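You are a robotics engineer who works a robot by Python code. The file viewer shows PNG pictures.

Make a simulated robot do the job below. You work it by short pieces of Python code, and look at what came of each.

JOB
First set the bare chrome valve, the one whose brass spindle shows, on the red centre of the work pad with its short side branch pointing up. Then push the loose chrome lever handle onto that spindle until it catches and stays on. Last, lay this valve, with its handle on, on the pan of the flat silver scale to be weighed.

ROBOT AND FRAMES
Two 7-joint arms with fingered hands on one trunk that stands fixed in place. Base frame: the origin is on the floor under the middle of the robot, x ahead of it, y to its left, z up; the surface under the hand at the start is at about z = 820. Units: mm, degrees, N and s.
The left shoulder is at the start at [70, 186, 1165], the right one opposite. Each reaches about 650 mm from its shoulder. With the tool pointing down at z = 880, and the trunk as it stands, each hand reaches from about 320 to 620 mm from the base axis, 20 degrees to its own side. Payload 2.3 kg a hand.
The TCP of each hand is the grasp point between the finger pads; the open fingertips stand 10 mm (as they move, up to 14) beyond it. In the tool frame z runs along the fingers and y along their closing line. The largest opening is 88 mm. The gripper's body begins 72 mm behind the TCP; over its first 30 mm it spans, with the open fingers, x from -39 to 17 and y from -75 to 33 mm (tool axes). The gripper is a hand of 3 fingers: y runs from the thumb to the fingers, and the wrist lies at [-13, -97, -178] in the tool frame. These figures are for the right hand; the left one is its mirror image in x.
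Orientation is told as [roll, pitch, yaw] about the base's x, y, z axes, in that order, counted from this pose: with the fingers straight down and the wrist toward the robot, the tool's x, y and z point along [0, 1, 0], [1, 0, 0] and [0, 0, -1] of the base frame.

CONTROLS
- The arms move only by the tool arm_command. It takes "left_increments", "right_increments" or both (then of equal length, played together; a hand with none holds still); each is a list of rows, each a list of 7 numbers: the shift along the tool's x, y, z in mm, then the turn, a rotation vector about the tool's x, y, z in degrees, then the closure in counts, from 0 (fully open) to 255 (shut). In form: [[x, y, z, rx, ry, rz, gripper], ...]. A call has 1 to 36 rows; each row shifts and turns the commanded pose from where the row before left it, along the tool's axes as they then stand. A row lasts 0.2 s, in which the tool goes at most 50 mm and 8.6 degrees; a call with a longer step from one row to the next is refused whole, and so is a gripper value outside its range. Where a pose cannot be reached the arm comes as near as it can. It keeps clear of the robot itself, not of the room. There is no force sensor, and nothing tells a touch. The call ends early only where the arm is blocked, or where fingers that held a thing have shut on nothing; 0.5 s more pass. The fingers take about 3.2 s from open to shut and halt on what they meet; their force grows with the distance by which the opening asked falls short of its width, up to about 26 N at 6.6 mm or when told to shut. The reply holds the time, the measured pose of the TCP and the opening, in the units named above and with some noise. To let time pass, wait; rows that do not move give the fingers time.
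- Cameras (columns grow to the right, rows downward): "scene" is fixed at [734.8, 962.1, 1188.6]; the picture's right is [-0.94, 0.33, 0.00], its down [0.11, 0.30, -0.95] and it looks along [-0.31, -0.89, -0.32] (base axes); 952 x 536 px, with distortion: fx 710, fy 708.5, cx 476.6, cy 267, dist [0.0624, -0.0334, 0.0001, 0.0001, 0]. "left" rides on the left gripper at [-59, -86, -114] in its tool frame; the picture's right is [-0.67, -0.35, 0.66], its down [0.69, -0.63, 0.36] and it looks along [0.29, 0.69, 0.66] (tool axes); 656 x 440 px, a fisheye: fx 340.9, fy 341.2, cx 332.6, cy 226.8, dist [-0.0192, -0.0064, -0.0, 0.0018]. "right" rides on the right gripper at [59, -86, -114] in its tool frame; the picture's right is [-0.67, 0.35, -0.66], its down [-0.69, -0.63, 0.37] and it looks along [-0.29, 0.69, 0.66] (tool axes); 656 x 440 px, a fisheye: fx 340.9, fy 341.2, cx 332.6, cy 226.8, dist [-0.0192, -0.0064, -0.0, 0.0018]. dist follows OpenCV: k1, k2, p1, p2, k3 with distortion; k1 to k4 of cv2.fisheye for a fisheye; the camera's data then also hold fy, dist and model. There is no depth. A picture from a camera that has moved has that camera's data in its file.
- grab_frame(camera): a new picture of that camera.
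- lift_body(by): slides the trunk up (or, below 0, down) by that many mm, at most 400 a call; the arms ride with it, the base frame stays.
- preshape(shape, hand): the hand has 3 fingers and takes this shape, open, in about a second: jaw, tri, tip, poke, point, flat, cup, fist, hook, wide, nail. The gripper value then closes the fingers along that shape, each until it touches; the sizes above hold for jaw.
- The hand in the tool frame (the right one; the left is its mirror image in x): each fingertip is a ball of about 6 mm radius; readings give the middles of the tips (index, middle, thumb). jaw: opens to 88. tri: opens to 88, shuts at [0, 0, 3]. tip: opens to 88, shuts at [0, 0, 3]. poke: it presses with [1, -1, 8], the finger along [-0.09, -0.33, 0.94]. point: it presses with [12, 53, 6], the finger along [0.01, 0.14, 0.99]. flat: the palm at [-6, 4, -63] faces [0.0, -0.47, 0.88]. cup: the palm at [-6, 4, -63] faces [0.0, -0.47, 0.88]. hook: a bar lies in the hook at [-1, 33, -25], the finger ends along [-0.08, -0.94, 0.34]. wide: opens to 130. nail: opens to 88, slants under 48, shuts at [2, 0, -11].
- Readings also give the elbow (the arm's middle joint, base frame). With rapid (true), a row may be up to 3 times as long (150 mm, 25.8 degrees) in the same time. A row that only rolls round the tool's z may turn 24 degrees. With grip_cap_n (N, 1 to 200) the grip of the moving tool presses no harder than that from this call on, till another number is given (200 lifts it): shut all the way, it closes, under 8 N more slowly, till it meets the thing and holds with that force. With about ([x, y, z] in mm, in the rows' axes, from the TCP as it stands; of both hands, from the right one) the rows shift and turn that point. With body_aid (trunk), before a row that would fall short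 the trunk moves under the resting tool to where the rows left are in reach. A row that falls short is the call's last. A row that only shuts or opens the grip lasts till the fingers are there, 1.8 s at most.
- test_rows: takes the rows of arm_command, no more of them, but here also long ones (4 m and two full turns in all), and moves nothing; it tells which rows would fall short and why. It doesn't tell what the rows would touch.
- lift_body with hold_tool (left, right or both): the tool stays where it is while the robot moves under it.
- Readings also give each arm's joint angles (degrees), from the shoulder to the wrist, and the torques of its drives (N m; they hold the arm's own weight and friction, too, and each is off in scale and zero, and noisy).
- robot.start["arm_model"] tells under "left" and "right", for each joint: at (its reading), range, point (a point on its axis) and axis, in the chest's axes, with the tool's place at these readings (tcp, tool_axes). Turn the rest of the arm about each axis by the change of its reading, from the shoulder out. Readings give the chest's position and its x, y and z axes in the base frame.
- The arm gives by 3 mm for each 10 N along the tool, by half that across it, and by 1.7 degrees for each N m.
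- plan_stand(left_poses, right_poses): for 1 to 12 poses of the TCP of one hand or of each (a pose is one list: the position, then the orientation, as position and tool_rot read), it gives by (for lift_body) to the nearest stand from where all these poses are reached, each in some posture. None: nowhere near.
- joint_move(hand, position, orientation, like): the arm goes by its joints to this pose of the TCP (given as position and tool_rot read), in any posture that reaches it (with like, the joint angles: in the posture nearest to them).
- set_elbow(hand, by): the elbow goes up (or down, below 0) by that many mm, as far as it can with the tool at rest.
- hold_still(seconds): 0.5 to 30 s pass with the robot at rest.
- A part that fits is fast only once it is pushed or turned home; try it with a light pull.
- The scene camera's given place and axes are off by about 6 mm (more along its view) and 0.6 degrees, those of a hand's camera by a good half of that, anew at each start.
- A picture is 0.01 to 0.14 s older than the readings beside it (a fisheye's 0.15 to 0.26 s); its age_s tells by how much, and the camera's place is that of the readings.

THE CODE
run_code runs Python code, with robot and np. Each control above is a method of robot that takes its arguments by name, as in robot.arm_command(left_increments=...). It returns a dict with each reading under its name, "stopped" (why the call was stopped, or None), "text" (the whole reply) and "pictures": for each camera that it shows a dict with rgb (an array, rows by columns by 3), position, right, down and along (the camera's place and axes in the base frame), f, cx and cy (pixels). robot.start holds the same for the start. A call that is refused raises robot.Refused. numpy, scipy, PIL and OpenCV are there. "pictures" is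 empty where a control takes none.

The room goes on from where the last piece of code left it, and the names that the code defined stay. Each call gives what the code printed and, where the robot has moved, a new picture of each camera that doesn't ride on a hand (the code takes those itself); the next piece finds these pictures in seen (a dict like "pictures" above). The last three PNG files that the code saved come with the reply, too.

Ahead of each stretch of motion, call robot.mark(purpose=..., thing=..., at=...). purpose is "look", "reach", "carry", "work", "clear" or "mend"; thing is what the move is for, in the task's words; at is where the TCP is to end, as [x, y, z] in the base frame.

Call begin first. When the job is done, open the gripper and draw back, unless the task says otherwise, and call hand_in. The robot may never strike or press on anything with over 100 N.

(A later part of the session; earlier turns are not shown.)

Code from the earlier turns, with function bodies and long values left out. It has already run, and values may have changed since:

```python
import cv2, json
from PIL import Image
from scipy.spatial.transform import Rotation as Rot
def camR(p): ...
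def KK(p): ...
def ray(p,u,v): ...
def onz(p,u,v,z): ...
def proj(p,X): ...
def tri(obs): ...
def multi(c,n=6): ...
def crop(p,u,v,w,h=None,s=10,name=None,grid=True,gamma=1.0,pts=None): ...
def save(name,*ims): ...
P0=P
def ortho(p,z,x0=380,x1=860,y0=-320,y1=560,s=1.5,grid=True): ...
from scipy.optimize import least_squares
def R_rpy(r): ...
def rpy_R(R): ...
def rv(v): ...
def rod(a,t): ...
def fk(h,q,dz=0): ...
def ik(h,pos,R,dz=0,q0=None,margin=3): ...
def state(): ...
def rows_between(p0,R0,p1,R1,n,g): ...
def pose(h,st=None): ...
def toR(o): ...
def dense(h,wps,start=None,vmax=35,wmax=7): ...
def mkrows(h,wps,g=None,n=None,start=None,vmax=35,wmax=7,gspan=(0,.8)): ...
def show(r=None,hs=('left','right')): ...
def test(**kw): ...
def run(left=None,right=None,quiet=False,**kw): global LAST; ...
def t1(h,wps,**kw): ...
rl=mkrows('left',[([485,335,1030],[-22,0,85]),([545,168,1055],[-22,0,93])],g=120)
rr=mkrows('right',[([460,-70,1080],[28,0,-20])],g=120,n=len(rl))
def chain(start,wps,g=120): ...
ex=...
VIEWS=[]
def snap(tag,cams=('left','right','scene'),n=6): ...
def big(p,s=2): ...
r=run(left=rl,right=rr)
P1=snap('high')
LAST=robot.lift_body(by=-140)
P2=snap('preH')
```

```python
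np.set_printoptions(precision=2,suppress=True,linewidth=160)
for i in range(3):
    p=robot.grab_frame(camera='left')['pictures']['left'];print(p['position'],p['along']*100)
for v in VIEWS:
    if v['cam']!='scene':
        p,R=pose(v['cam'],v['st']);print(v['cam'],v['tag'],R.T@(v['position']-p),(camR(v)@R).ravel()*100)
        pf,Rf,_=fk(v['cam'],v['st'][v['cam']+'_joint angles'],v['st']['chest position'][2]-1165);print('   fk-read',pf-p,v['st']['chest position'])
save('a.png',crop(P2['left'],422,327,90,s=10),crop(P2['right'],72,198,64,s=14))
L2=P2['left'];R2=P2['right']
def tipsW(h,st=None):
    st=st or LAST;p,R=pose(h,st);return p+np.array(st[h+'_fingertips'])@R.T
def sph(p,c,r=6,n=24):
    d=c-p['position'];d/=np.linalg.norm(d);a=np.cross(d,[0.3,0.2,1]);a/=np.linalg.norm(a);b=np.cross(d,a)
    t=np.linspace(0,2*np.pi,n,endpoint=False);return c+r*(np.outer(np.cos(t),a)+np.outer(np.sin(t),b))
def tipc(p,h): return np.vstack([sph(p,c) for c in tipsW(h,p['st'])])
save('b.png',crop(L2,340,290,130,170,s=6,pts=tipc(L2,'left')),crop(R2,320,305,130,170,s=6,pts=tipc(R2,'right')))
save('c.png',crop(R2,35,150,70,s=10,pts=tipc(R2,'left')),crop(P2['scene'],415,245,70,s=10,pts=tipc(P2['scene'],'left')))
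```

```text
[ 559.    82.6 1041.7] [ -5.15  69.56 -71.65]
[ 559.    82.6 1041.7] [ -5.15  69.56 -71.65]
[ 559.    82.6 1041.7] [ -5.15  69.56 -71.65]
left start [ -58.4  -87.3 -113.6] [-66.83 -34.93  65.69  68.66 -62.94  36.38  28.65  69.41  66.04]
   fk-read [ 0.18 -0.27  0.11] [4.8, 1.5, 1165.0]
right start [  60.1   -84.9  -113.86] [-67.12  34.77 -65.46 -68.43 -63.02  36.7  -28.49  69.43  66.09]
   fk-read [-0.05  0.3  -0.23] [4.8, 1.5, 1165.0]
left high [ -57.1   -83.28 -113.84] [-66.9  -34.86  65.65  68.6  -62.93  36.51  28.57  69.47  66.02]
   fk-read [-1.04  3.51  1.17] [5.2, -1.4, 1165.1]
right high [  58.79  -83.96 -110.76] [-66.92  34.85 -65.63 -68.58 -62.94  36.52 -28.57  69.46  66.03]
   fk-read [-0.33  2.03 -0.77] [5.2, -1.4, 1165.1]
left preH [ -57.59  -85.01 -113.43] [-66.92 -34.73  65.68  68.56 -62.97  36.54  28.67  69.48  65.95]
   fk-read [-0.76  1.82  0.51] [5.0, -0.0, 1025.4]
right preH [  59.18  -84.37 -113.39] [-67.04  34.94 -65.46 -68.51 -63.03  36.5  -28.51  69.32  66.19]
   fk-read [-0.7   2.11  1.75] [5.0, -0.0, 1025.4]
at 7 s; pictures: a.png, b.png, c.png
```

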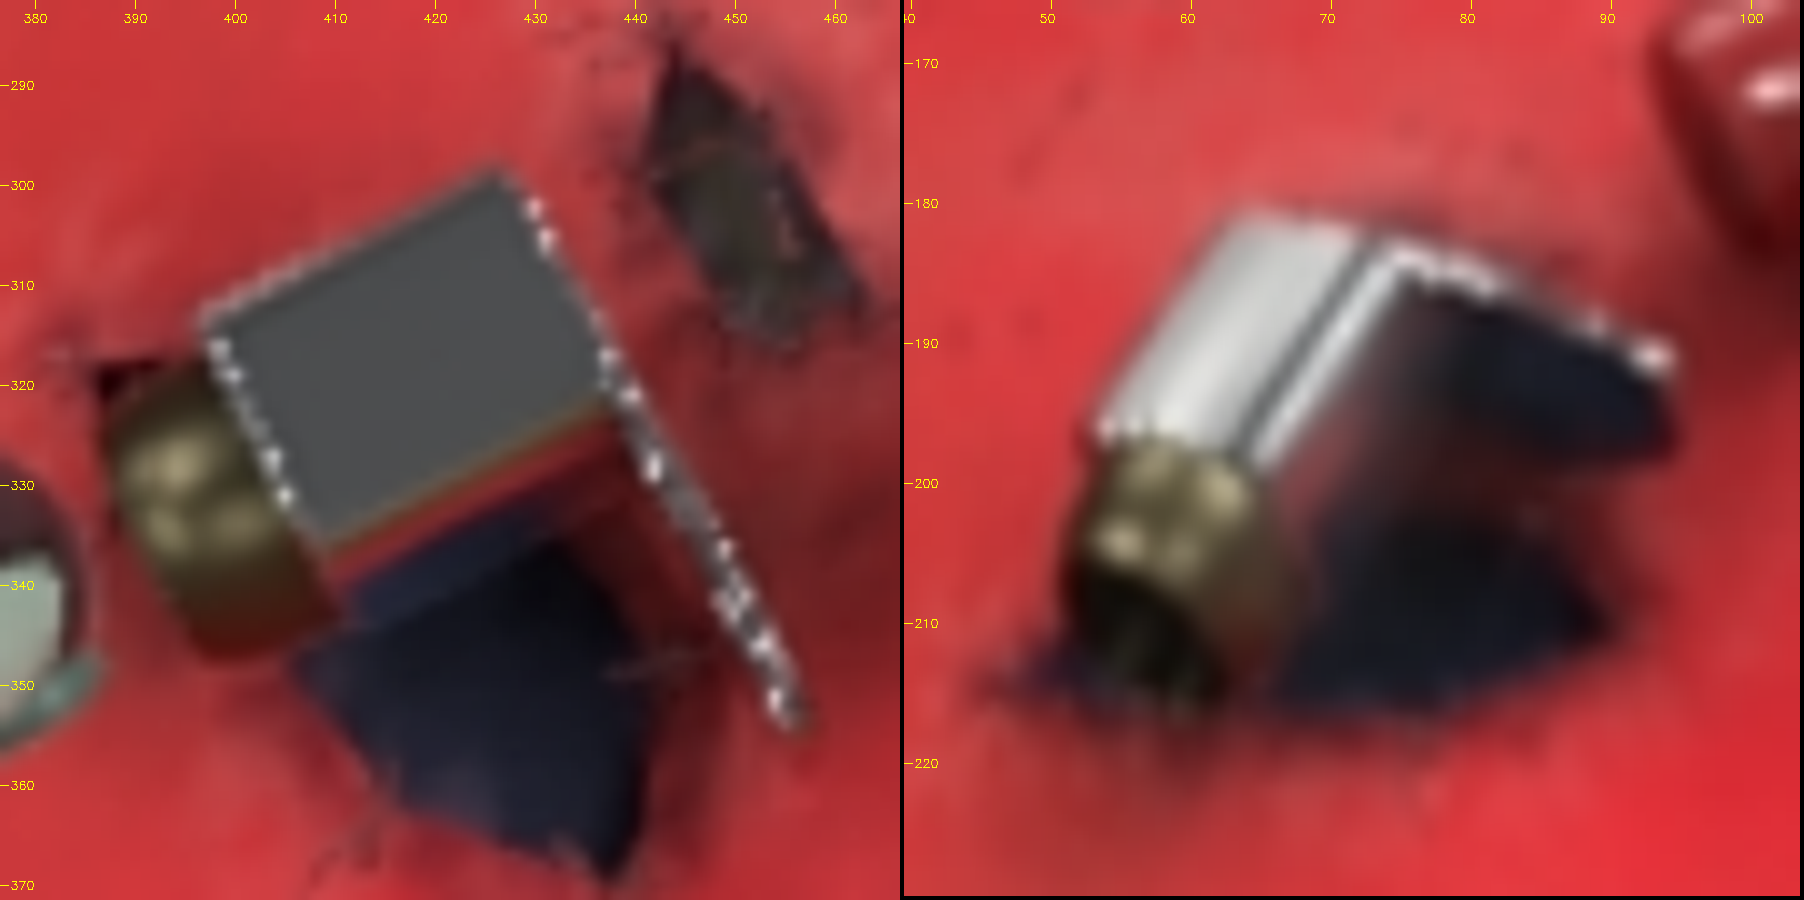

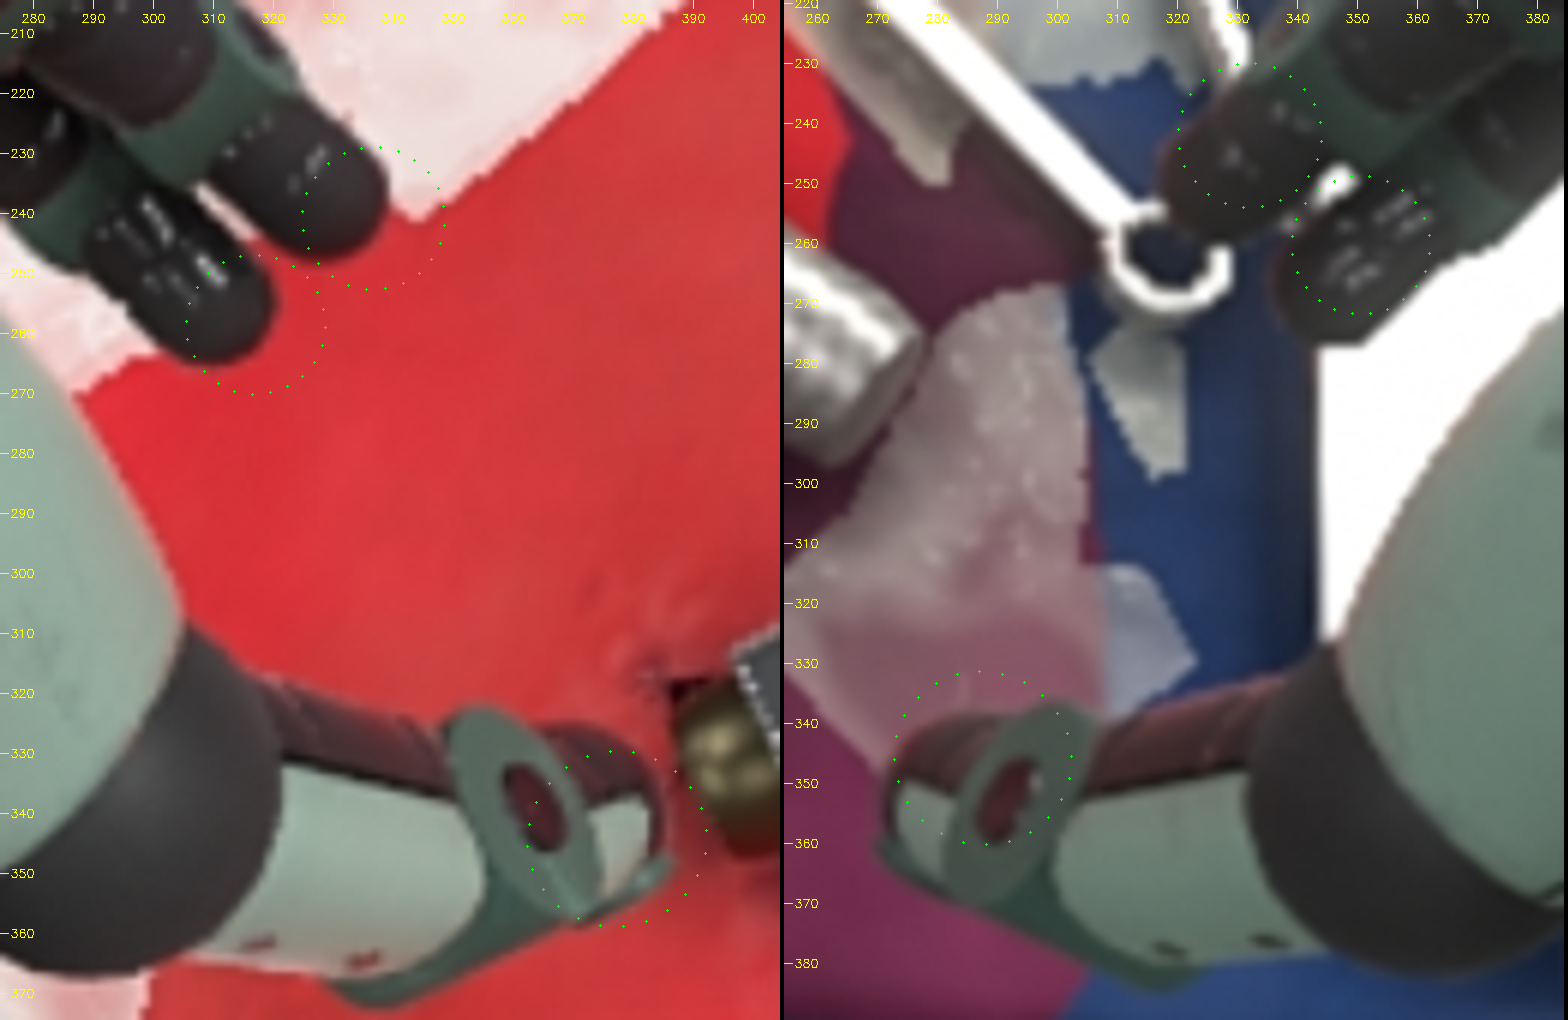

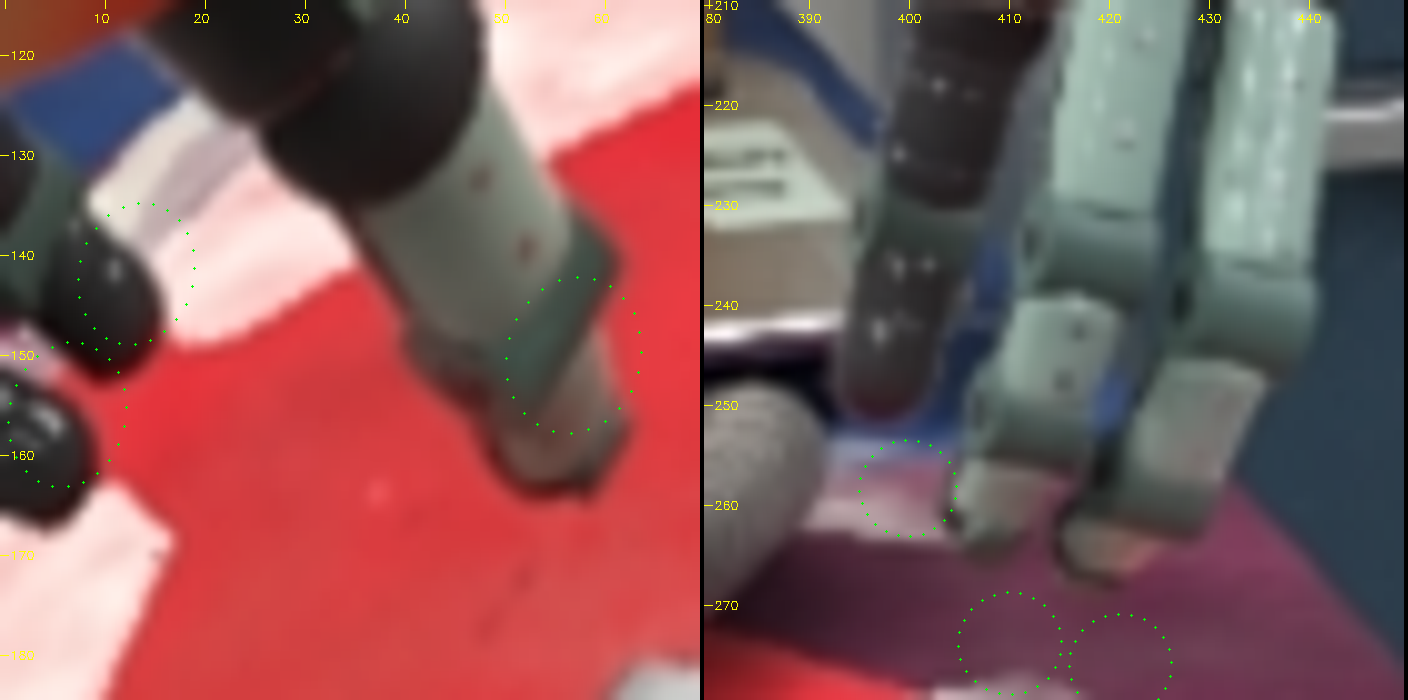

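```python
Ml=np.array([[-66.95,-34.85,65.60],[68.56,-62.98,36.52],[28.56,69.44,66.05]])/100
u_,_,v_=np.linalg.svd(Ml);Ml=u_@v_
MR={'left':Ml,'right':np.diag([-1,1,1])@Ml@np.diag([-1,1,1])}
MP={'left':np.array([-58.7,-85.6,-113.6]),'right':np.array([58.7,-85.6,-113.6])}
def orth(A):
    u,_,v=np.linalg.svd(A);return u@v
def toolof(p,h=None):
    h=h or p['cam'];R=orth(camR(p)).T@MR[h];return np.array(p['position'])-R@MP[h],R
def pose(h,st=None):
    if st is not None: return np.array(st[h+'_position'],float),R_rpy(st[h+'_tool_rot'])
    return toolof(robot.grab_frame(camera=h)['pictures'][h],h)
for v in VIEWS:
    if v['cam']!='scene':
        p,R=toolof(v);print(v['cam'],v['tag'],p,rpy_R(R))
CAL={c:np.zeros(6) for c in ['left','right','scene']}
def cal(p,C=None):
    c=(C or CAL)[p['cam']];q=dict(p);R=orth(camR(p))
    q['position']=np.array(p['position'])+R.T@c[:3];R=rv(c[3:])@R
    q['right'],q['down'],q['along']=R;q['raw']=p;return q
def patch(p,X,half,res):
    g=np.arange(-half,half+1)*res;Y,Xx=np.meshgrid(g,g)
    W=np.c_[X[0]+Xx.ravel(),X[1]+Y.ravel(),np.full(Y.size,X[2])]
    uv=proj(p,W).reshape(Y.shape+(2,)).astype(np.float32)
    H,Wd=p['rgb'].shape[:2]
    c=uv[half,half]
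    if not(12<c[0]<Wd-12 and 12<c[1]<H-12): return None
    a=cv2.remap(p['rgb'],uv[...,0],uv[...,1],cv2.INTER_CUBIC).astype(np.float32)
    return cv2.GaussianBlur(a,(0,0),1.2)
def match(pa,pb,X,half=18,sr=12,res=.8):
    A=patch(pa,X,half,res);B=patch(pb,X,half+sr,res)
    if A is None or B is None: return None
    m=cv2.matchTemplate(B,A,cv2.TM_CCOEFF_NORMED);i,j=np.unravel_index(m.argmax(),m.shape)
    if not(0<i<2*sr and 0<j<2*sr): return None
    di=.5*(m[i-1,j]-m[i+1,j])/(m[i-1,j]-2*m[i,j]+m[i+1,j]);dj=.5*(m[i,j-1]-m[i,j+1])/(m[i,j-1]-2*m[i,j]+m[i,j+1])
    return proj(pb,X+[(i+di-sr)*res,(j+dj-sr)*res,0])[0],m[i,j]
# features: (reference view, pixel)
FE=[(P1['left'],q) for q in [(546,232),(513,251),(433,252),(403,246),(417,280),(377,305),(350,231),(540,196),(503,318),(430,230),(390,260),(356,402),(378,430)]]
FE+=[(P2['right'],q) for q in [(178,280),(117,314),(258,152),(288,207),(299,154),(50,278),(106,285),(248,322),(58,334),(150,272),(280,248)]]
TIPO=[('left',[-5,29.2,3],(328.3,236)),('left',[9.3,29.7,3.3],(309.3,253.8)),('right',[5,29.2,3],(329.5,248)),('right',[-9.3,29.7,3.3],(347.5,266))]
pl,Rl=toolof(P2['left'])
FIX=[(P2[h],toolof(P2[h])[0]+toolof(P2[h])[1]@np.array(t),uv,1.0) for h,t,uv in TIPO]
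FIX+=[(P2['scene'],pl+Rl@[0,-30.3,2.3],(397.3,246.8),.7),(P2['scene'],pl+Rl@[9.3,29.7,3.3],(419.7,263),.7),(P2['right'],pl+Rl@[0,-30.3,2.3],(55.5,156.5),1.),(P2['right'],pl+Rl@[-5,29.2,3],(10,145.5),1.)]
ZP=836.
def collect(views,sr=12,thr=.9):
    obs=[];X0=[]
    for k,(pr,q) in enumerate(FE):
        X=onz(cal(pr),*q,ZP);X0.append(X);obs.append((k,pr,np.array(q,float)))
        for v in views:
            if v is pr: continue
            m=match(cal(pr),cal(v),X,sr=sr)
            if m and m[1]>thr: obs.append((k,v,m[0]))
    return obs,np.array(X0)
def ba(obs,X0):
    global CAL,ZP,XF
    names=['left','right','scene'];vs={}
    for k,v,uv in obs: vs.setdefault(id(v),[v,[],[]]);vs[id(v)][1].append(k);vs[id(v)][2].append(uv)
    def f(x):
        C={n:x[6*i:6*i+6] for i,n in enumerate(names)};X=x[19:].reshape(-1,3);r=[]
        for v,ks,uv in vs.values(): r.append(((proj(cal(v,C),X[ks])-uv)/.3).ravel())
        for v,W,uv,s in FIX: r.append((proj(cal(v,C),W)[0]-uv)/s)
        r+=[x[:12]/([2.5]*3+[.25]*3+[2.5]*3+[.25]*3),x[12:18]/[5,5,8,.5,.5,.5],(X[:,2]-x[18])/.7]
        return np.concatenate(r)
    s=least_squares(f,np.r_[np.concatenate([CAL[n] for n in names]),ZP,X0.ravel()],loss='soft_l1',f_scale=2,max_nfev=30)
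    CAL={n:s.x[6*i:6*i+6] for i,n in enumerate(names)};ZP=s.x[18];XF=s.x[19:].reshape(-1,3)
    n=2*len(obs);print('obs',len(obs),'med px',np.median(abs(s.fun[:n]))*.3,'max',abs(s.fun[:n]).max()*.3,'fix',s.fun[n:n+2*len(FIX)]);print(CAL,ZP)
    print({(v['cam'],v['tag']):len(ks) for v,ks,uv in vs.values()})
CAL['scene']=np.array([0,5,0,.6,0,0.])
print(proj(cal(P2['scene']),FIX[4][1]))
vv=[v for v in VIEWS if v['cam']!='scene' or v['tag']=='start']
ba(*collect(vv,sr=24));ba(*collect(vv,sr=8));print(XF)
```

```text
left start [301.07 346.64 998.35] [-0.    0.03 -0.03]
right start [ 458.79    4.87 1128.36] [ 0.02  0.08 -0.05]
left high [ 542.17  167.5  1053.06] [-22.27  -0.22  92.98]
right high [ 459.76  -70.48 1078.77] [ 28.08  -0.02 -20.19]
left preH [543.11 168.02 914.7 ] [-22.25  -0.25  93.06]
right preH [460.02 -69.69 939.62] [ 28.17   0.09 -20.16]
[[400.75 248.08]]
obs 107 med px 0.15614259910195472 max 1.869605788164563 fix [-0.18 -4.1  -0.31 -3.04  1.36 -3.22  1.61 -3.42 -1.36 -0.42 -2.7   0.7  -1.03 -1.62 -0.02 -0.5 ]
{'left': array([ 0.72,  5.43,  5.75, -0.27, -0.68,  0.45]), 'right': array([-1.15, -1.61, -0.88, -0.13, -0.51, -0.09]), 'scene': array([ 3.73,  3.2 , -0.9 ,  0.87, -0.11, -0.25])} 826.111235758512
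{('left', 'high'): 13, ('scene', 'start'): 8, ('left', 'start'): 15, ('right', 'start'): 23, ('right', 'high'): 21, ('left', 'preH'): 10, ('right', 'preH'): 17}
obs 117 med px 0.1700705027431866 max 1.5742996243835705 fix [-0.32 -4.13 -0.43 -3.08  1.28 -3.3   1.52 -3.49 -1.36 -0.39 -2.53  0.65 -1.   -1.66  0.02 -0.54]
{'left': array([ 0.82,  5.4 ,  5.7 , -0.26, -0.67,  0.45]), 'right': array([-1.13, -1.56, -0.96, -0.13, -0.51, -0.08]), 'scene': array([ 2.32,  5.29,  1.45,  0.73, -0.19, -0.27])} 826.0056927355371
{('left', 'high'): 13, ('scene', 'start'): 16, ('left', 'start'): 15, ('right', 'start'): 23, ('right', 'high'): 21, ('left', 'preH'): 11, ('right', 'preH'): 18}
[[769.33 244.87 827.25]
 [716.98 247.91 827.14]
 [635.08 302.22 827.11]
 [607.91 333.18 824.73]
 [600.59 278.78 826.99]
 [546.1  273.43 826.86]
 [556.84 397.99 823.14]
 [802.51 294.87 825.37]
 [659.77 185.22 826.57]
 [649.07 335.16 824.56]
 [584.7  321.44 826.8 ]
 [482.95 177.76 826.49]
 [493.1  140.15 826.01]
 [517.59  24.28 825.63]
 [474.8   66.07 825.01]
 [701.18 -13.72 827.8 ]
 [623.96 -58.36 825.77]
 [717.95 -62.27 825.56]
 [487.08 142.53 826.01]
 [496.82  84.67 825.43]
 [493.11 -38.95 825.22]
 [443.5  113.36 822.89]
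 [518.29  49.64 826.87]
 [569.63 -56.44 826.4 ]]
at 7 s; pictures: none, as the robot has not moved
```

```python
FIX=[(a,b,c,1.5) for a,b,c,d in FIX]
ba(*collect(vv,sr=6,thr=.93))
cL,cR,cS=cal(P2['left']),cal(P2['right']),cal(P2['scene'])
cL0,cR0,cL1,cR1=cal(P0['left']),cal(P0['right']),cal(P1['left']),cal(P1['right'])
print('back +y top',tri([(cL,426.5,298.5),(cR,63.5,180.7),(cL0,424.5,61.5)]))
print('front +y top',tri([(cL,397,313),(cR,53.5,196)]))
print('front -y top',tri([(cL,408,337.5),(cR,64.5,199)]))
print('lever tip',tri([(cL,455.5,353),(cR,93.5,191),(cL0,444,46)]))
print('socket',tri([(cR,57,211.5),(cL0,445.3,69.8)]))
print('spindle tip',tri([(cS,477,437),(cR0,10.8,71),(cL1,333,205),(cL,294.5,132)]))
save('a.png',crop(cL,297,116,50,s=14),crop(cL1,334,187,50,s=14))
save('b.png',crop(cS,388,314,50,s=14,gamma=.8),crop(cL1,437,378,50,s=14),crop(cR1,103,277,50,s=14))
```

```text
obs 113 med px 0.14193264871431666 max 1.6031456704226914 fix [ 0.01 -3.32 -0.08 -2.58  1.13 -2.91  1.28 -3.03 -0.94 -0.22 -1.42  0.19 -0.56 -1.43  0.09 -0.63]
{'left': array([ 0.54,  6.04,  5.75, -0.34, -0.71,  0.41]), 'right': array([-1.42, -1.01, -1.05, -0.14, -0.54, -0.13]), 'scene': array([ 1.79,  7.13,  2.98,  0.64, -0.24, -0.43])} 825.9599614234816
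{('left', 'high'): 13, ('scene', 'start'): 14, ('left', 'start'): 15, ('right', 'start'): 23, ('right', 'high'): 21, ('left', 'preH'): 10, ('right', 'preH'): 17}
back +y top (array([579.79, 173.62, 847.3 ]), [0.3645440510259231, 0.3897955971163847, 0.04653775061002484])
front +y top (array([560.01, 175.08, 845.23]), [0.5089516685999997, 0.5089516686000729])
front -y top (array([558.78, 157.6 , 846.27]), [0.3707290596028551, 0.3707290596028215])
lever tip (array([579.82, 135.78, 842.15]), [0.8025678314794016, 1.0614208454474503, 1.1606787935820886])
socket (array([550.15, 166.42, 836.49]), [0.30387681534007926, 0.3038768153400891])
spindle tip (array([552.04, 453.08, 831.14]), [0.5170936861069929, 1.536498521536561, 0.7422464939434934, 0.8070879721568291])
at 7 s; pictures: a.png
```

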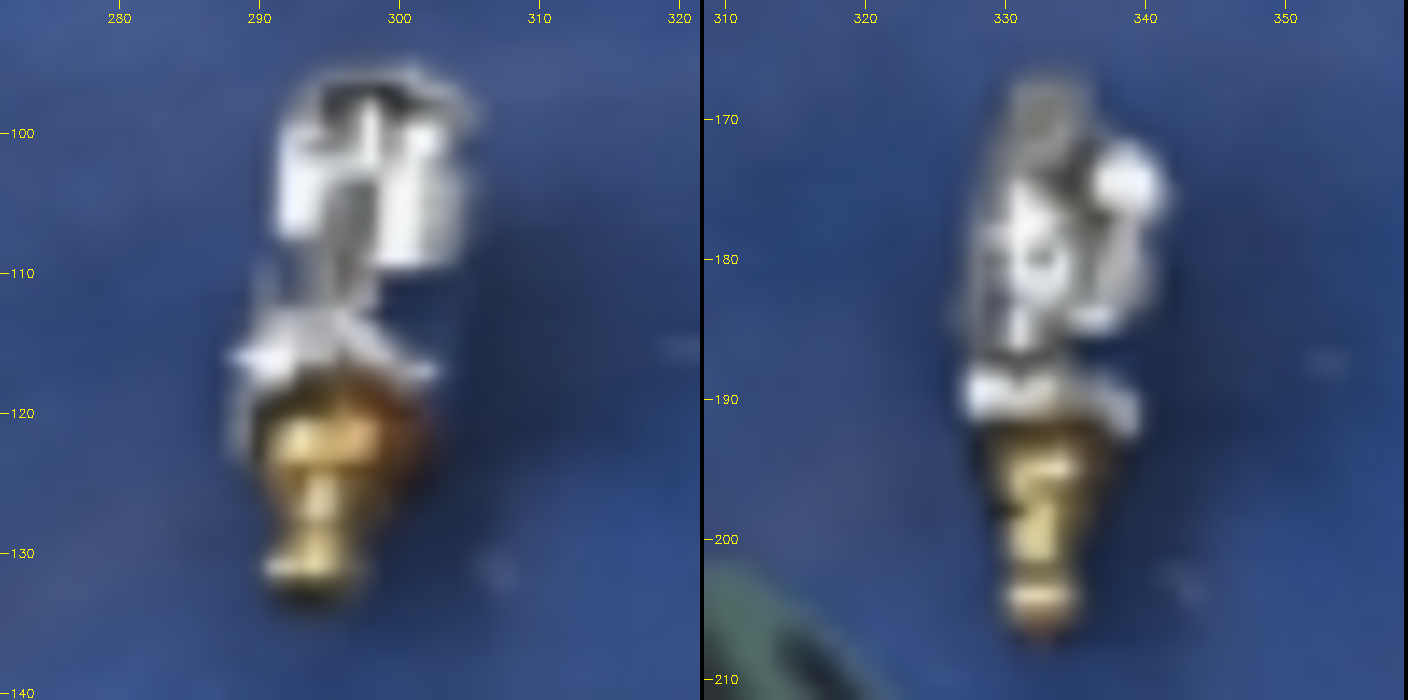

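```python
def circ(a,r,n=40):
    t=np.linspace(0,2*np.pi,n);return np.c_[np.full(n,a),r*np.cos(t),r*np.sin(t)]
def handle_model(c=9.5,Lh=31,w=10,lev=31):
    # x: from socket mouth to the back, y: lever direction
    sq=lambda a:np.array([[a,w,w],[a,w,-w],[a,-w,-w],[a,-w,w],[a,w,w]],float)
    Ls=[circ(0,8.5),circ(0,5.5),circ(c,9),sq(c),sq(Lh)]
    for s1 in(-w,w):
        for s2 in(-w,w): Ls.append(np.array([[c,s1,s2],[Lh,s1,s2]],float))
    Ls.append(np.array([[Lh,w,w],[Lh,lev,4],[Lh,lev,-4],[Lh,w,-w]],float));return Ls
def frame(az,el=0,roll=0): return Rot.from_euler('xyz',[roll,-el,az],degrees=True).as_matrix()
def place(Ls,o,R): return [np.array(o)+l@R.T for l in Ls]
def ov(p,Ls,w=80,s=None,c=None,size=640,gamma=1.):
    s=s or max(1,size//w)
    u,v=proj(p,np.vstack(Ls).mean(0) if c is None else c)[0];u,v=int(u),int(v)
    a=crop(p,u,v,w,s=s,gamma=gamma);u0=int(u-w/2);v0=int(v-w/2)
    for l in Ls:
        q=((proj(p,l)-[u0,v0]+.5)*s*16).astype(np.int32);cv2.polylines(a,[q],False,(0,255,0),1,cv2.LINE_AA,4)
    return a
def grid(name,rows):
    rs=[]
    for ims in rows:
        H=max(i.shape[0] for i in ims);rs.append(np.hstack([np.pad(i,((0,H-i.shape[0]+4),(0,4),(0,0))) for i in ims]))
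    W=max(r.shape[1] for r in rs);Image.fromarray(np.vstack([np.pad(r,((0,0),(0,W-r.shape[1]),(0,0))) for r in rs])).save(name)
HM=handle_model()
Ho=np.array([550,166.6,836.3]);HR=frame(-2.5,0,180)
W=place(HM,Ho,HR)
grid('d.png',[[ov(cL,W,90),ov(cR,W,64),ov(cS,W,50)],[ov(cL0,W,50),ov(cL1,W,64),ov(cR1,W,50)]])
```

```text
at 7 s; pictures: d.png
```

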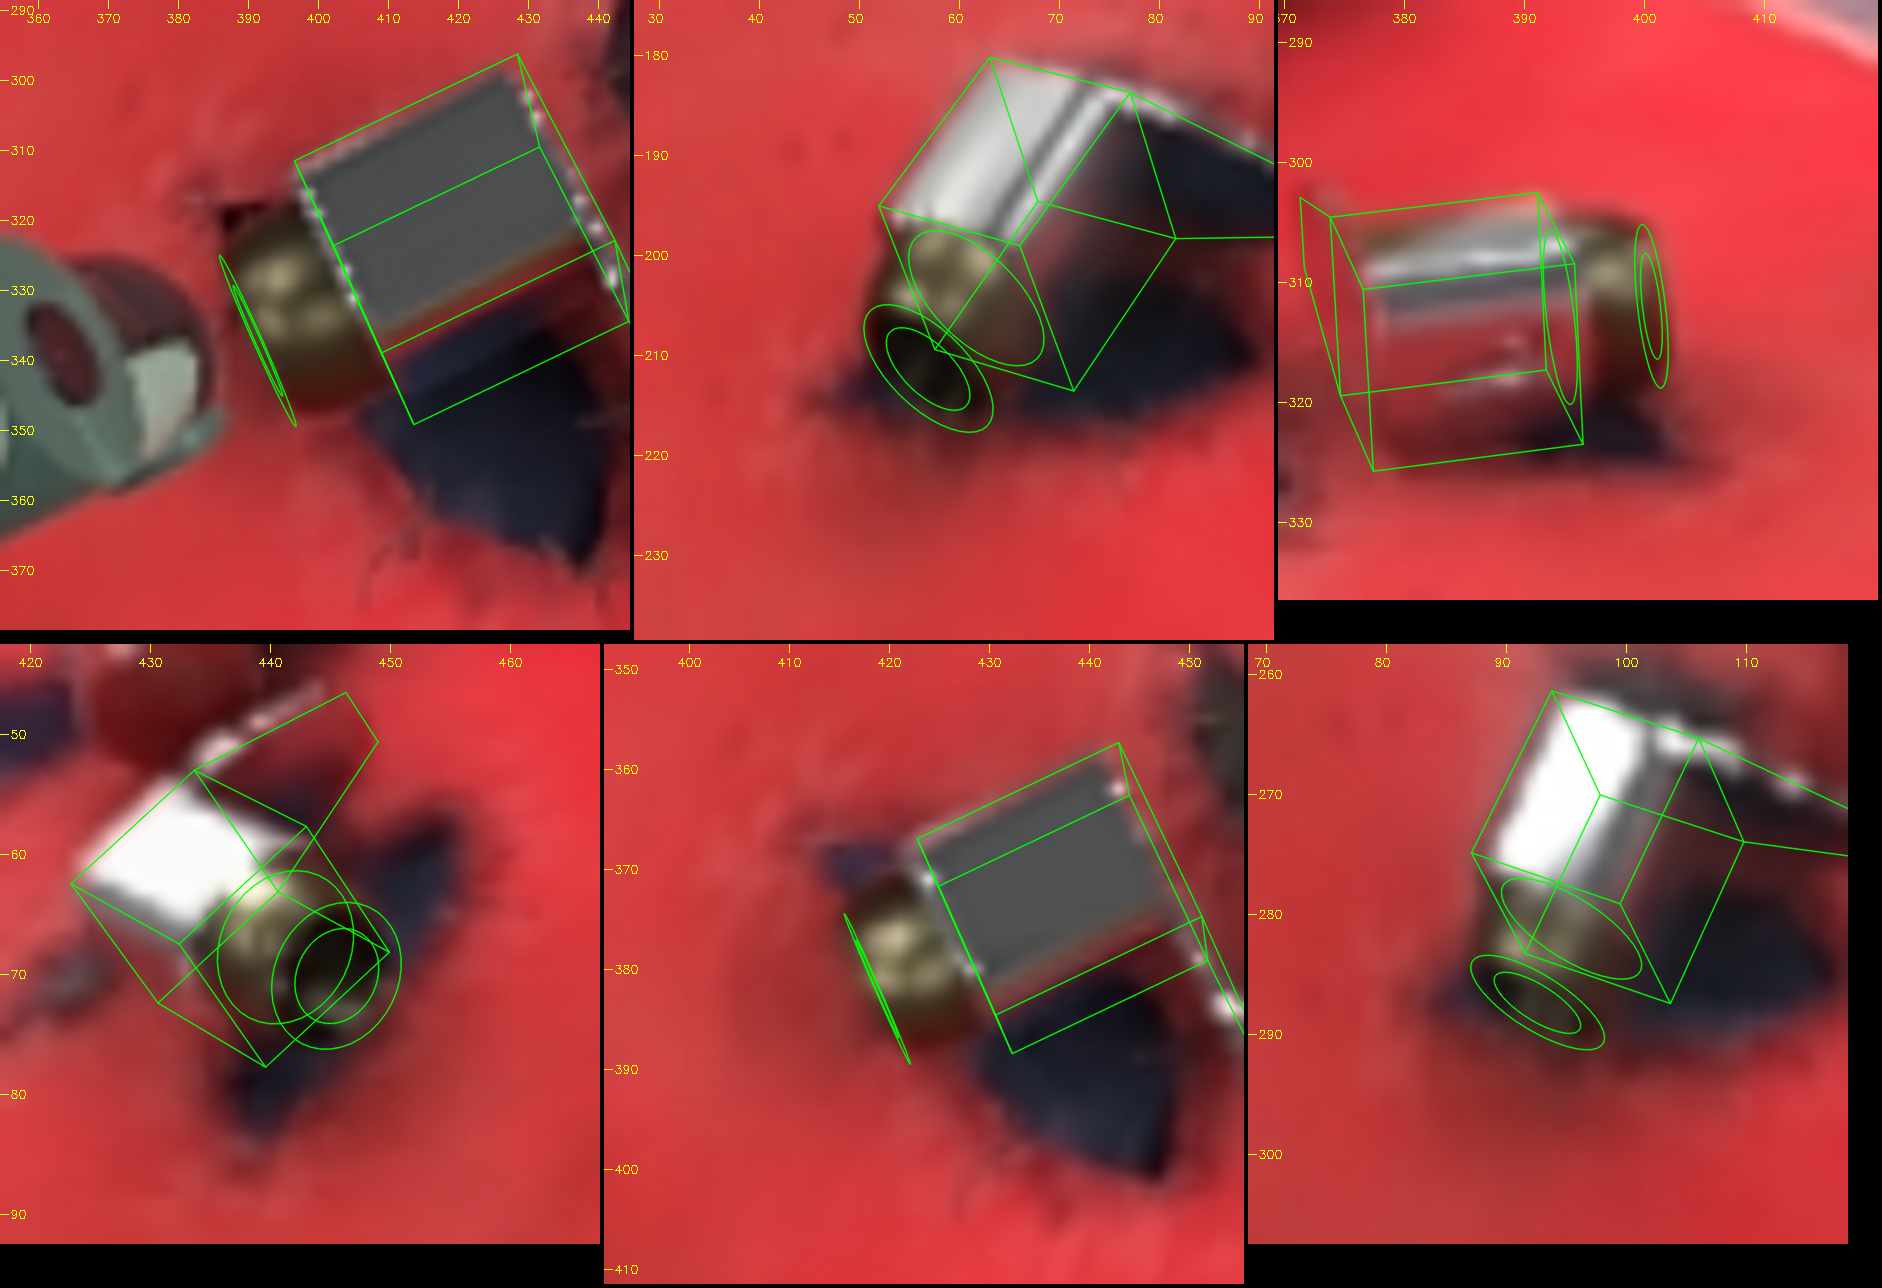

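```python
HM=handle_model(c=9,Lh=29.5,w=9.6)
Ho=np.array([550.6,166.7,836.3])
def tcp_for(tip,o,tz=3.0): return np.array(tip,float)-toR(o)@[0,0,tz]
oH=[-22,0,87.5]
gH=tcp_for(Ho+HR@[18.8,0,0]+[0,0,1.5],oH);print(gH)
zt=R_rpy(oH)[:,2]
pl=pose('left');pr=pose('right')
ex=chain(pl,[(gH-22*zt,oH,2),(gH,oH,1),(gH+[0,0,30],oH,1),([517,66,872],[-22,0,-10],12),([517,66,841],[-22,0,-10],1),([520,80,900],[-22,0,-10],2),([545,440,910],[39,0,-19],10),([560,478,860],[39,0,-19],2),([555,155,900],[39,0,-10],5)])
test(left=ex)
ex=chain(pr,[([517,70,880],[26,0,-10],4),([517,70,840],[26,0,-10],1),([543,80,842],[26,0,-10],1),([550,125,842],[26,0,-10],2)])
test(right=ex)
save('a.png',ortho(cR,838,440,700,-80,280,s=4))
```

```text
[568.26 165.93 840.58]
every row is in reach
left fingertips at the last pose, as now bent (base frame): [[585.0, 146.0, 893.0], [587.0, 157.0, 902.0], [527.0, 160.0, 897.0]]
every row is in reach
right fingertips at the last pose, as now bent (base frame): [[579.0, 125.0, 842.0], [577.0, 112.0, 836.0], [520.0, 130.0, 839.0]]
at 7 s; pictures: scene, a.png
```

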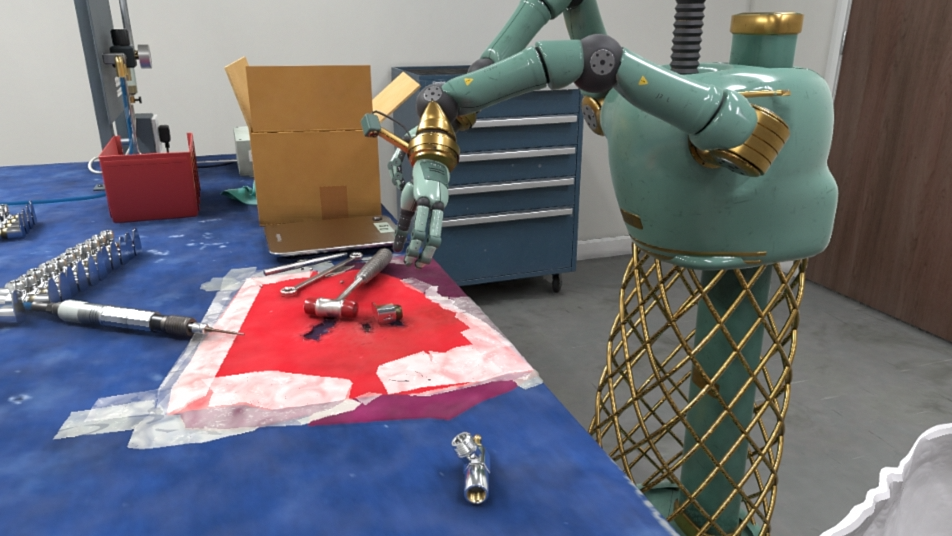

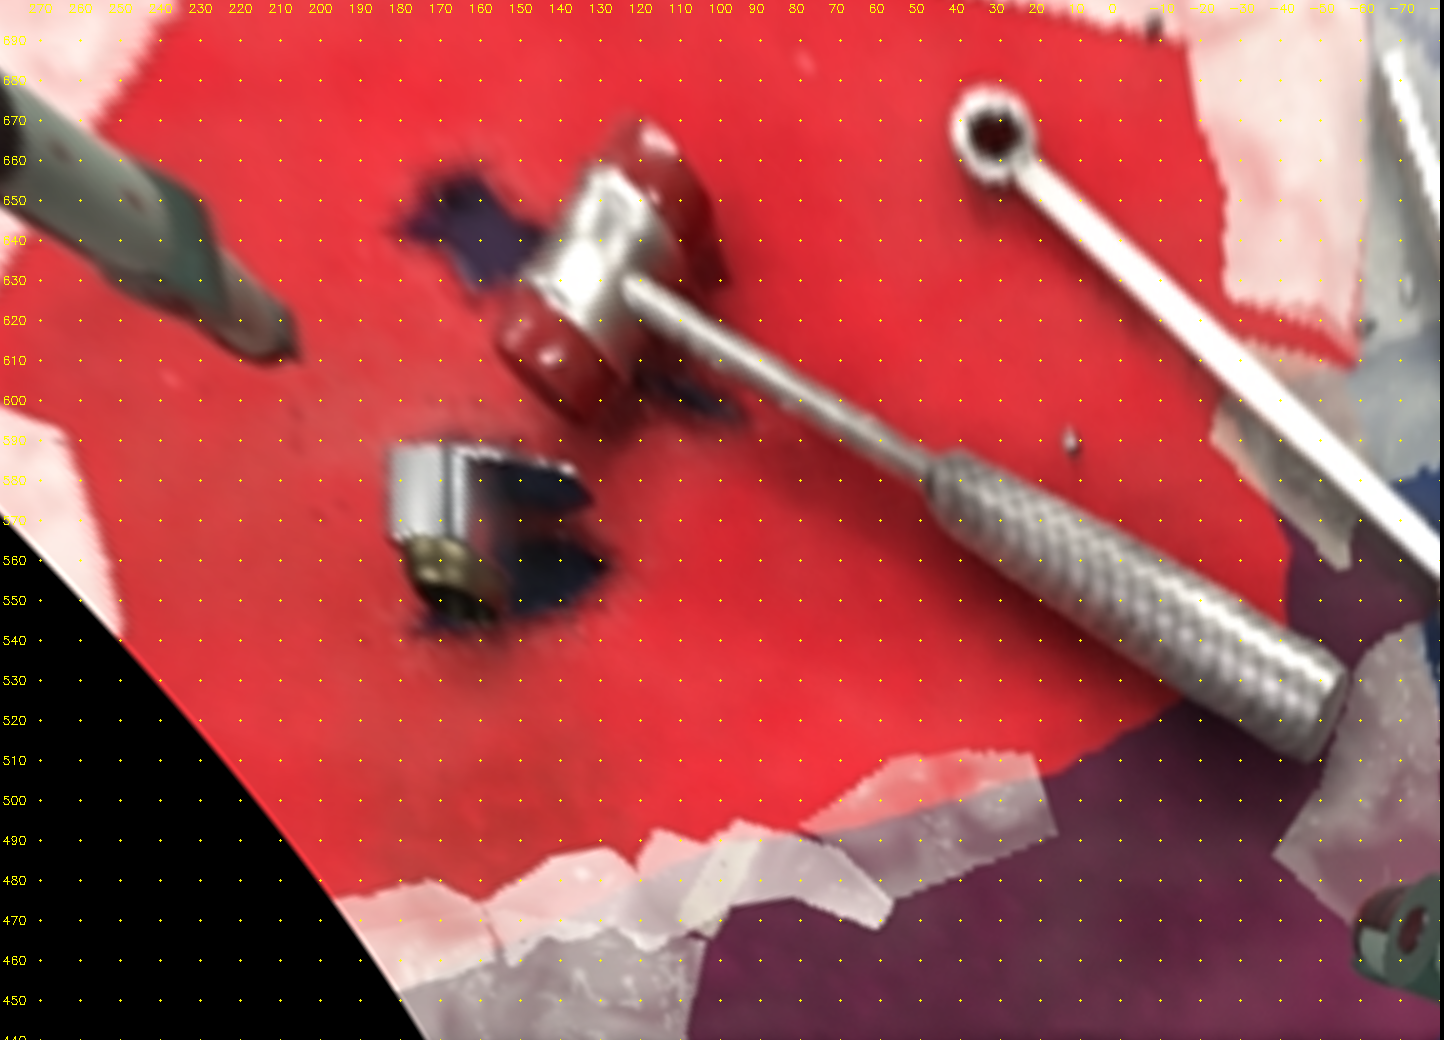

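```python
robot.mark(purpose='reach',thing='loose chrome lever handle',at=[float(x) for x in gH])
run(left=mkrows('left',[(gH-20*zt,oH)],g=150,vmax=18))
P3=snap('nearH');c3={k:cal(v) for k,v in P3.items()}
p,R=pose('left');print(p,rpy_R(R),gH-20*zt)
def tipsW(h,view=None,tips=None):
    p,R=toolof(view) if view is not None else pose(h)
    return p+np.array(LAST[h+'_fingertips'] if tips is None else tips)@R.T
def tipL(c,T): return [np.vstack([sph(c,t),sph(c,t)[:1]]) for t in T]
T=tipsW('left');W=place(HM,Ho,HR)
grid('d.png',[[ov(c3['left'],W+tipL(c3['left'],T),150,s=5),ov(c3['right'],W+tipL(c3['right'],T),80,s=8),ov(c3['scene'],W+tipL(c3['scene'],T),64,s=8)]])
```

```text
t 9.0 stopped None chest z 1025.5
left [561.7, 164.4, 858.2] [-21.9, 0.2, 87.5] w 36.5 tips [[-4.9, 24.5, 2.7], [8.7, 24.2, 3.9], [0.3, -24.4, 2.3]] 
   q [113.9, -17.1, 0.3, 48.9, -40.5, -60.2, 131.1] tau [7.36, 0.81, -0.89, -1.91, -0.39, 0.02, 0.06]
[560.26 163.86 858.65] [-22.14   0.21  87.57] [560.77 166.26 859.13]
at 9 s; pictures: scene, d.png
```

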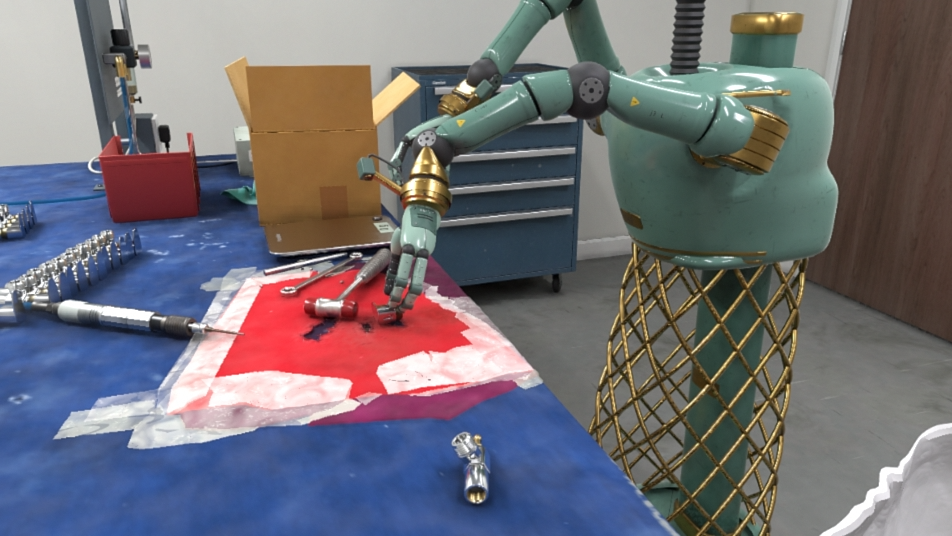

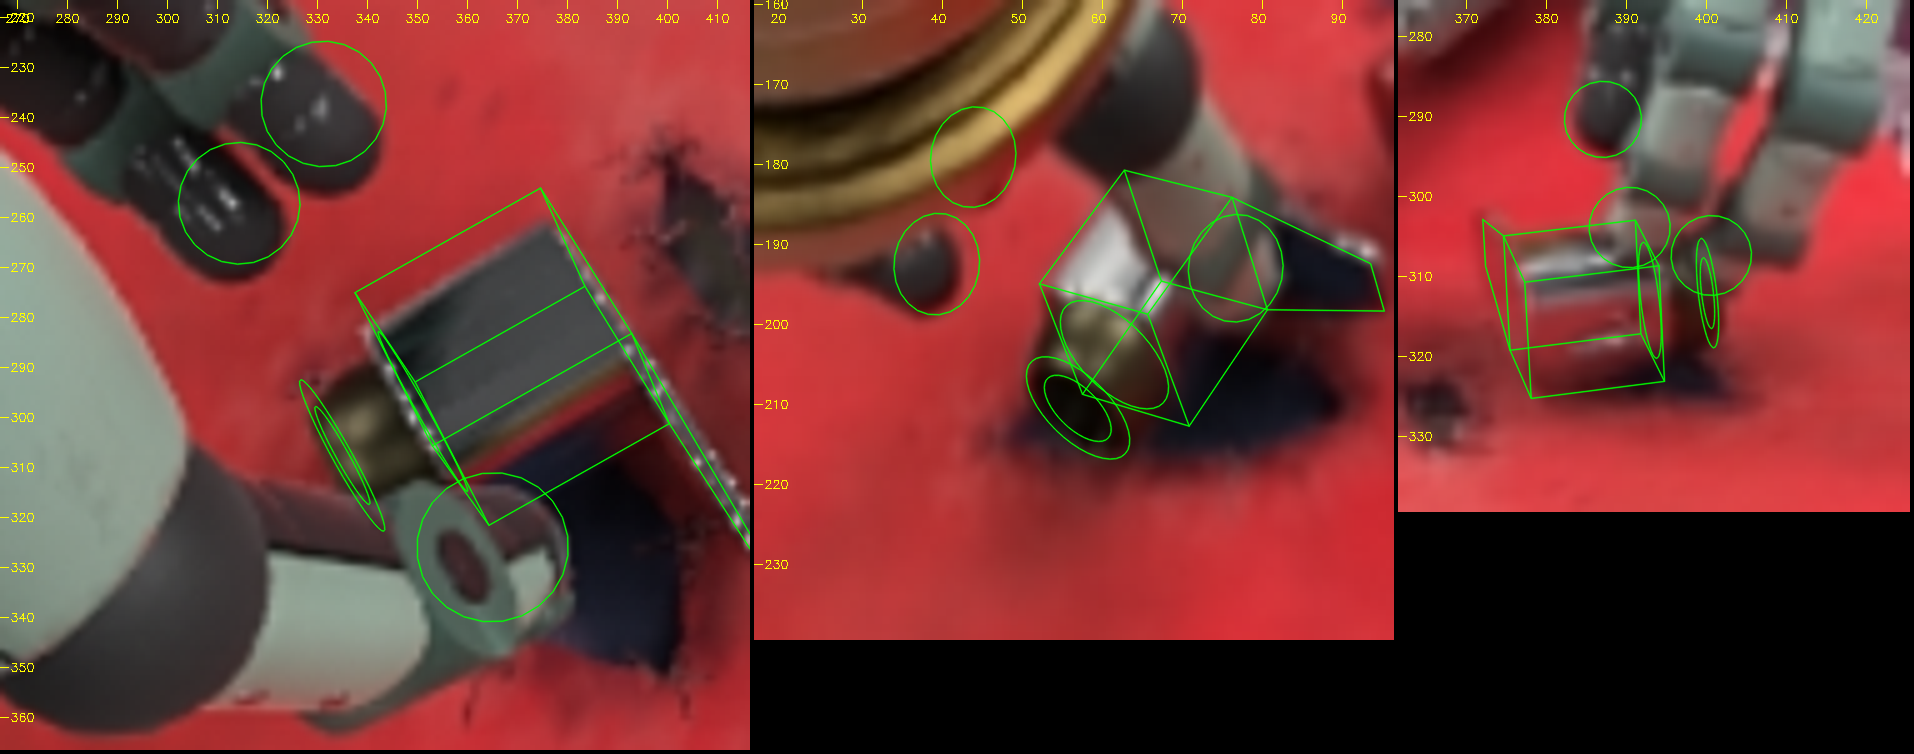

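```python
def tool_prior(v):
    h=v['cam'];p,R=toolof(v);p2,R2=pose(h,v['st'])
    return (p+p2)/2,orth(R+R2)
def tool_est(v,d=None):
    if 'tp' not in v: v['tp']=tool_prior(v)
    p,R=v['tp'];d=v.get('d',np.zeros(6)) if d is None else d
    return p+d[:3],rv(d[3:])@R
def cal(p,C=None,d=None):
    h=p['cam'];c=(C or CAL)[h];q=dict(p)
    if h=='scene': R=orth(camR(p));o=np.array(p['position'])
    else:
        tp,tR=tool_est(p,d);R=MR[h]@tR.T;o=tp+tR@MP[h];q['tool']=(tp,tR)
    q['position']=o+R.T@c[:3];R=rv(c[3:])@R
    q['right'],q['down'],q['along']=R;q['raw']=p;return q
# (seeing view, view of the hand that owns the tip, tip in tool frame, pixel, sigma)
FIX=[(P2[h],P2[h],np.array(t,float),uv,.8) for h,t,uv in TIPO]
FIX+=[(P2['scene'],P2['left'],[0,-30.3,2.3],(397.3,246.8),.8),(P2['scene'],P2['left'],[9.3,29.7,3.3],(419.7,263),.8),(P2['right'],P2['left'],[0,-30.3,2.3],(55.5,156.5),1.2),(P2['right'],P2['left'],[-5,29.2,3],(10,145.5),1.2),
 (P3['left'],P3['left'],[-5,24.4,3],(331.7,244.2),.8),(P3['left'],P3['left'],[9.2,24.5,3.4],(312.5,262),.8),(P3['scene'],P3['left'],[0,-24.8,2.4],(387.7,290),.8),(P3['right'],P3['left'],[9.2,24.5,3.4],(37.5,193.3),1.2)]
from scipy.sparse import lil_matrix
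def ba(obs,X0,verbose=True):
    global CAL,ZP,XF,TOFF
    names=['left','right','scene'];vs={}
    for k,v,uv in obs: vs.setdefault(id(v),[v,[],[]]);vs[id(v)][1].append(k);vs[id(v)][2].append(uv)
    hv=[v for v,_,_ in vs.values() if v['cam']!='scene']
    for fx in FIX:
        for v in fx[:2]:
            if v['cam']!='scene' and not any(v is w for w in hv): hv.append(v)
    ix={id(v):22+6*i for i,v in enumerate(hv)};n0=22+6*len(hv)
    def f(x):
        C={n:x[6*i:6*i+6] for i,n in enumerate(names)};X=x[n0:].reshape(-1,3);r=[]
        D=lambda v:x[ix[id(v)]:ix[id(v)]+6] if id(v) in ix else None
        cc={}
        def cv(v):
            if id(v) not in cc: cc[id(v)]=cal(v,C,D(v))
            return cc[id(v)]
        for v,ks,uv in vs.values(): r.append(((proj(cv(v),X[ks])-uv)/.3).ravel())
        for v,w,t,uv,s in FIX:
            tp,tR=cv(w)['tool'];t=np.array(t,float)+x[19:22]*[1 if w['cam']=='right' else -1,np.sign(t[1]),1]
            r.append((proj(cv(v),tp+tR@t)[0]-uv)/s)
        r+=[x[:12]/([3]*3+[.35]*3+[3]*3+[.35]*3),x[12:18]/[5,5,8,.5,.5,.5],(X[:,2]-x[18])/1.,x[19:22]/.6,x[22:n0]/np.tile([.8]*3+[.1]*3,len(hv))]
        return np.concatenate(r)
    x0=np.r_[np.concatenate([CAL[n] for n in names]),ZP,0,0,0,np.concatenate([v.get('d',np.zeros(6)) for v in hv]),X0.ravel()]
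    s=least_squares(f,x0,loss='soft_l1',f_scale=2,max_nfev=15)
    CAL={n:s.x[6*i:6*i+6] for i,n in enumerate(names)};ZP=s.x[18];XF=s.x[n0:].reshape(-1,3);TOFF=s.x[19:22]
    n=2*len(obs);print('obs',len(obs),'med px',np.median(abs(s.fun[:n]))*.3,'max',abs(s.fun[:n]).max()*.3,'fix',s.fun[n:n+2*len(FIX)]);print(CAL,ZP,TOFF)
    for v in hv:
        v['d']=s.x[ix[id(v)]:ix[id(v)]+6].copy();p,R=tool_est(v)
        pf,Rf,_=fk(v['cam'],v['st'][v['cam']+'_joint angles'],v['st']['chest position'][2]-1165)
        if verbose: print(v['cam'],v['tag'],len(vs.get(id(v),[0,[]])[1]),p,rpy_R(R),'d',v['d'],'fk-',pf-p)
FE+=[(P2['left'],q) for q in [(508,241),(540,250),(445,286),(438,369),(408,350),(425,213)]]
vv=[v for v in VIEWS if v['cam']!='scene' or v['tag']=='start']
ba(*collect(vv,sr=7,thr=.93));print(XF[:,2])
```

```text
obs 170 med px 0.1047603691209389 max 2.1127119292581824 fix [-0.42  0.32 -0.23  1.36 -0.3   0.16  0.02 -0.21 -0.66 -0.07 -1.8   0.73 -0.13 -0.1   0.53  0.61 -0.38 -1.83  0.13  0.    0.46  0.35 -0.09 -0.3 ]
{'left': array([ 1.06,  2.29,  4.55,  0.04, -0.53,  0.15]), 'right': array([-0.2 , -3.66, -0.94, -0.03, -0.52,  0.  ]), 'scene': array([ 2.08,  4.81, -0.74,  0.73, -0.15, -0.22])} 826.1328532204274 [-0.05  0.02 -0.22]
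left high 19 [ 544.09  166.73 1052.78] [-22.3   -0.22  93.06] d [ 1.05  0.39 -0.45  0.01 -0.01  0.06] fk- [-1.23  1.98  1.79]
left start 20 [301.64 346.34 998.56] [-0.09  0.04 -0.  ] d [-0.3  -0.08  0.23 -0.04  0.02  0.01] fk- [ 1.34 -0.41 -0.15]
right start 26 [ 458.62    4.24 1128.49] [-0.07  0.07 -0.04] d [ 0.17  0.15  0.21 -0.03 -0.02 -0.02] fk- [-0.57 -0.63 -0.52]
right high 24 [ 459.22  -70.92 1079.44] [ 28.12  -0.03 -20.23] d [ 0.49 -0.08 -0.55  0.02 -0.02 -0.03] fk- [-1.85  1.75  0.99]
left preH 16 [543.38 166.15 914.24] [-22.26  -0.3   93.09] d [-0.33 -1.56 -0.71  0.08  0.02  0.06] fk- [0.16 3.07 1.47]
right preH 20 [459.06 -70.14 939.5 ] [ 28.15   0.07 -20.21] d [-0.35 -0.29 -0.16  0.03  0.02 -0.03] fk- [-0.96  2.24  1.95]
left nearH 11 [560.69 165.31 859.25] [-22.01   0.28  87.34] d [-0.29  1.18  0.83 -0.08  0.01 -0.2 ] fk- [0.83 1.49 0.65]
right nearH 18 [459.27 -69.78 939.92] [ 28.09   0.04 -20.12] d [-0.24  0.03  0.76 -0.04  0.    0.06] fk- [-1.    1.43  0.97]
[826.93 827.12 827.27 825.47 827.09 827.24 822.49 825.19 826.58 825.42 826.13 826.79 826.13 825.51 825.12 827.37 825.28 824.95 826.64 825.55 825.32 823.21
 826.72 826.44 826.47 826.62 826.51 825.88 827.31 826.45]
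at 9 s; pictures: none, as the robot has not moved
```

```python
cL,cR,cS=cal(P2['left']),cal(P2['right']),cal(P2['scene'])
cL0,cR0,cL1,cR1=cal(P0['left']),cal(P0['right']),cal(P1['left']),cal(P1['right']);c3={k:cal(v) for k,v in P3.items()}
print('back +y top',tri([(cL,426.5,298.5),(cR,63.5,180.7),(cL0,424.5,61.5)]))
print('socket',tri([(cR,57,211.5),(cL0,445.3,69.8)]))
print('spindle tip',tri([(cS,477,437),(cR0,10.8,71),(cL1,333,205),(cL,294.5,132)]))
Ho=np.array([550.6,166.5,836.3]);W=place(HM,Ho,HR)
grid('d.png',[[ov(cL,W,90),ov(cR,W,64),ov(cS,W,50)],[ov(cL0,W,50),ov(c3['left'],W,128),ov(cR0,W,50)]])
```

```text
back +y top (array([580.95, 173.04, 847.62]), [0.4457083671013116, 0.3974243375665428, 0.15918988736077172])
socket (array([551.16, 165.75, 836.88]), [0.29135258622301885, 0.29135258622328464])
spindle tip (array([552.7 , 452.64, 831.42]), [0.49421508413794235, 0.8969355665835156, 0.7195397843688836, 0.5192979116952062])
at 9 s; pictures: d.png
```

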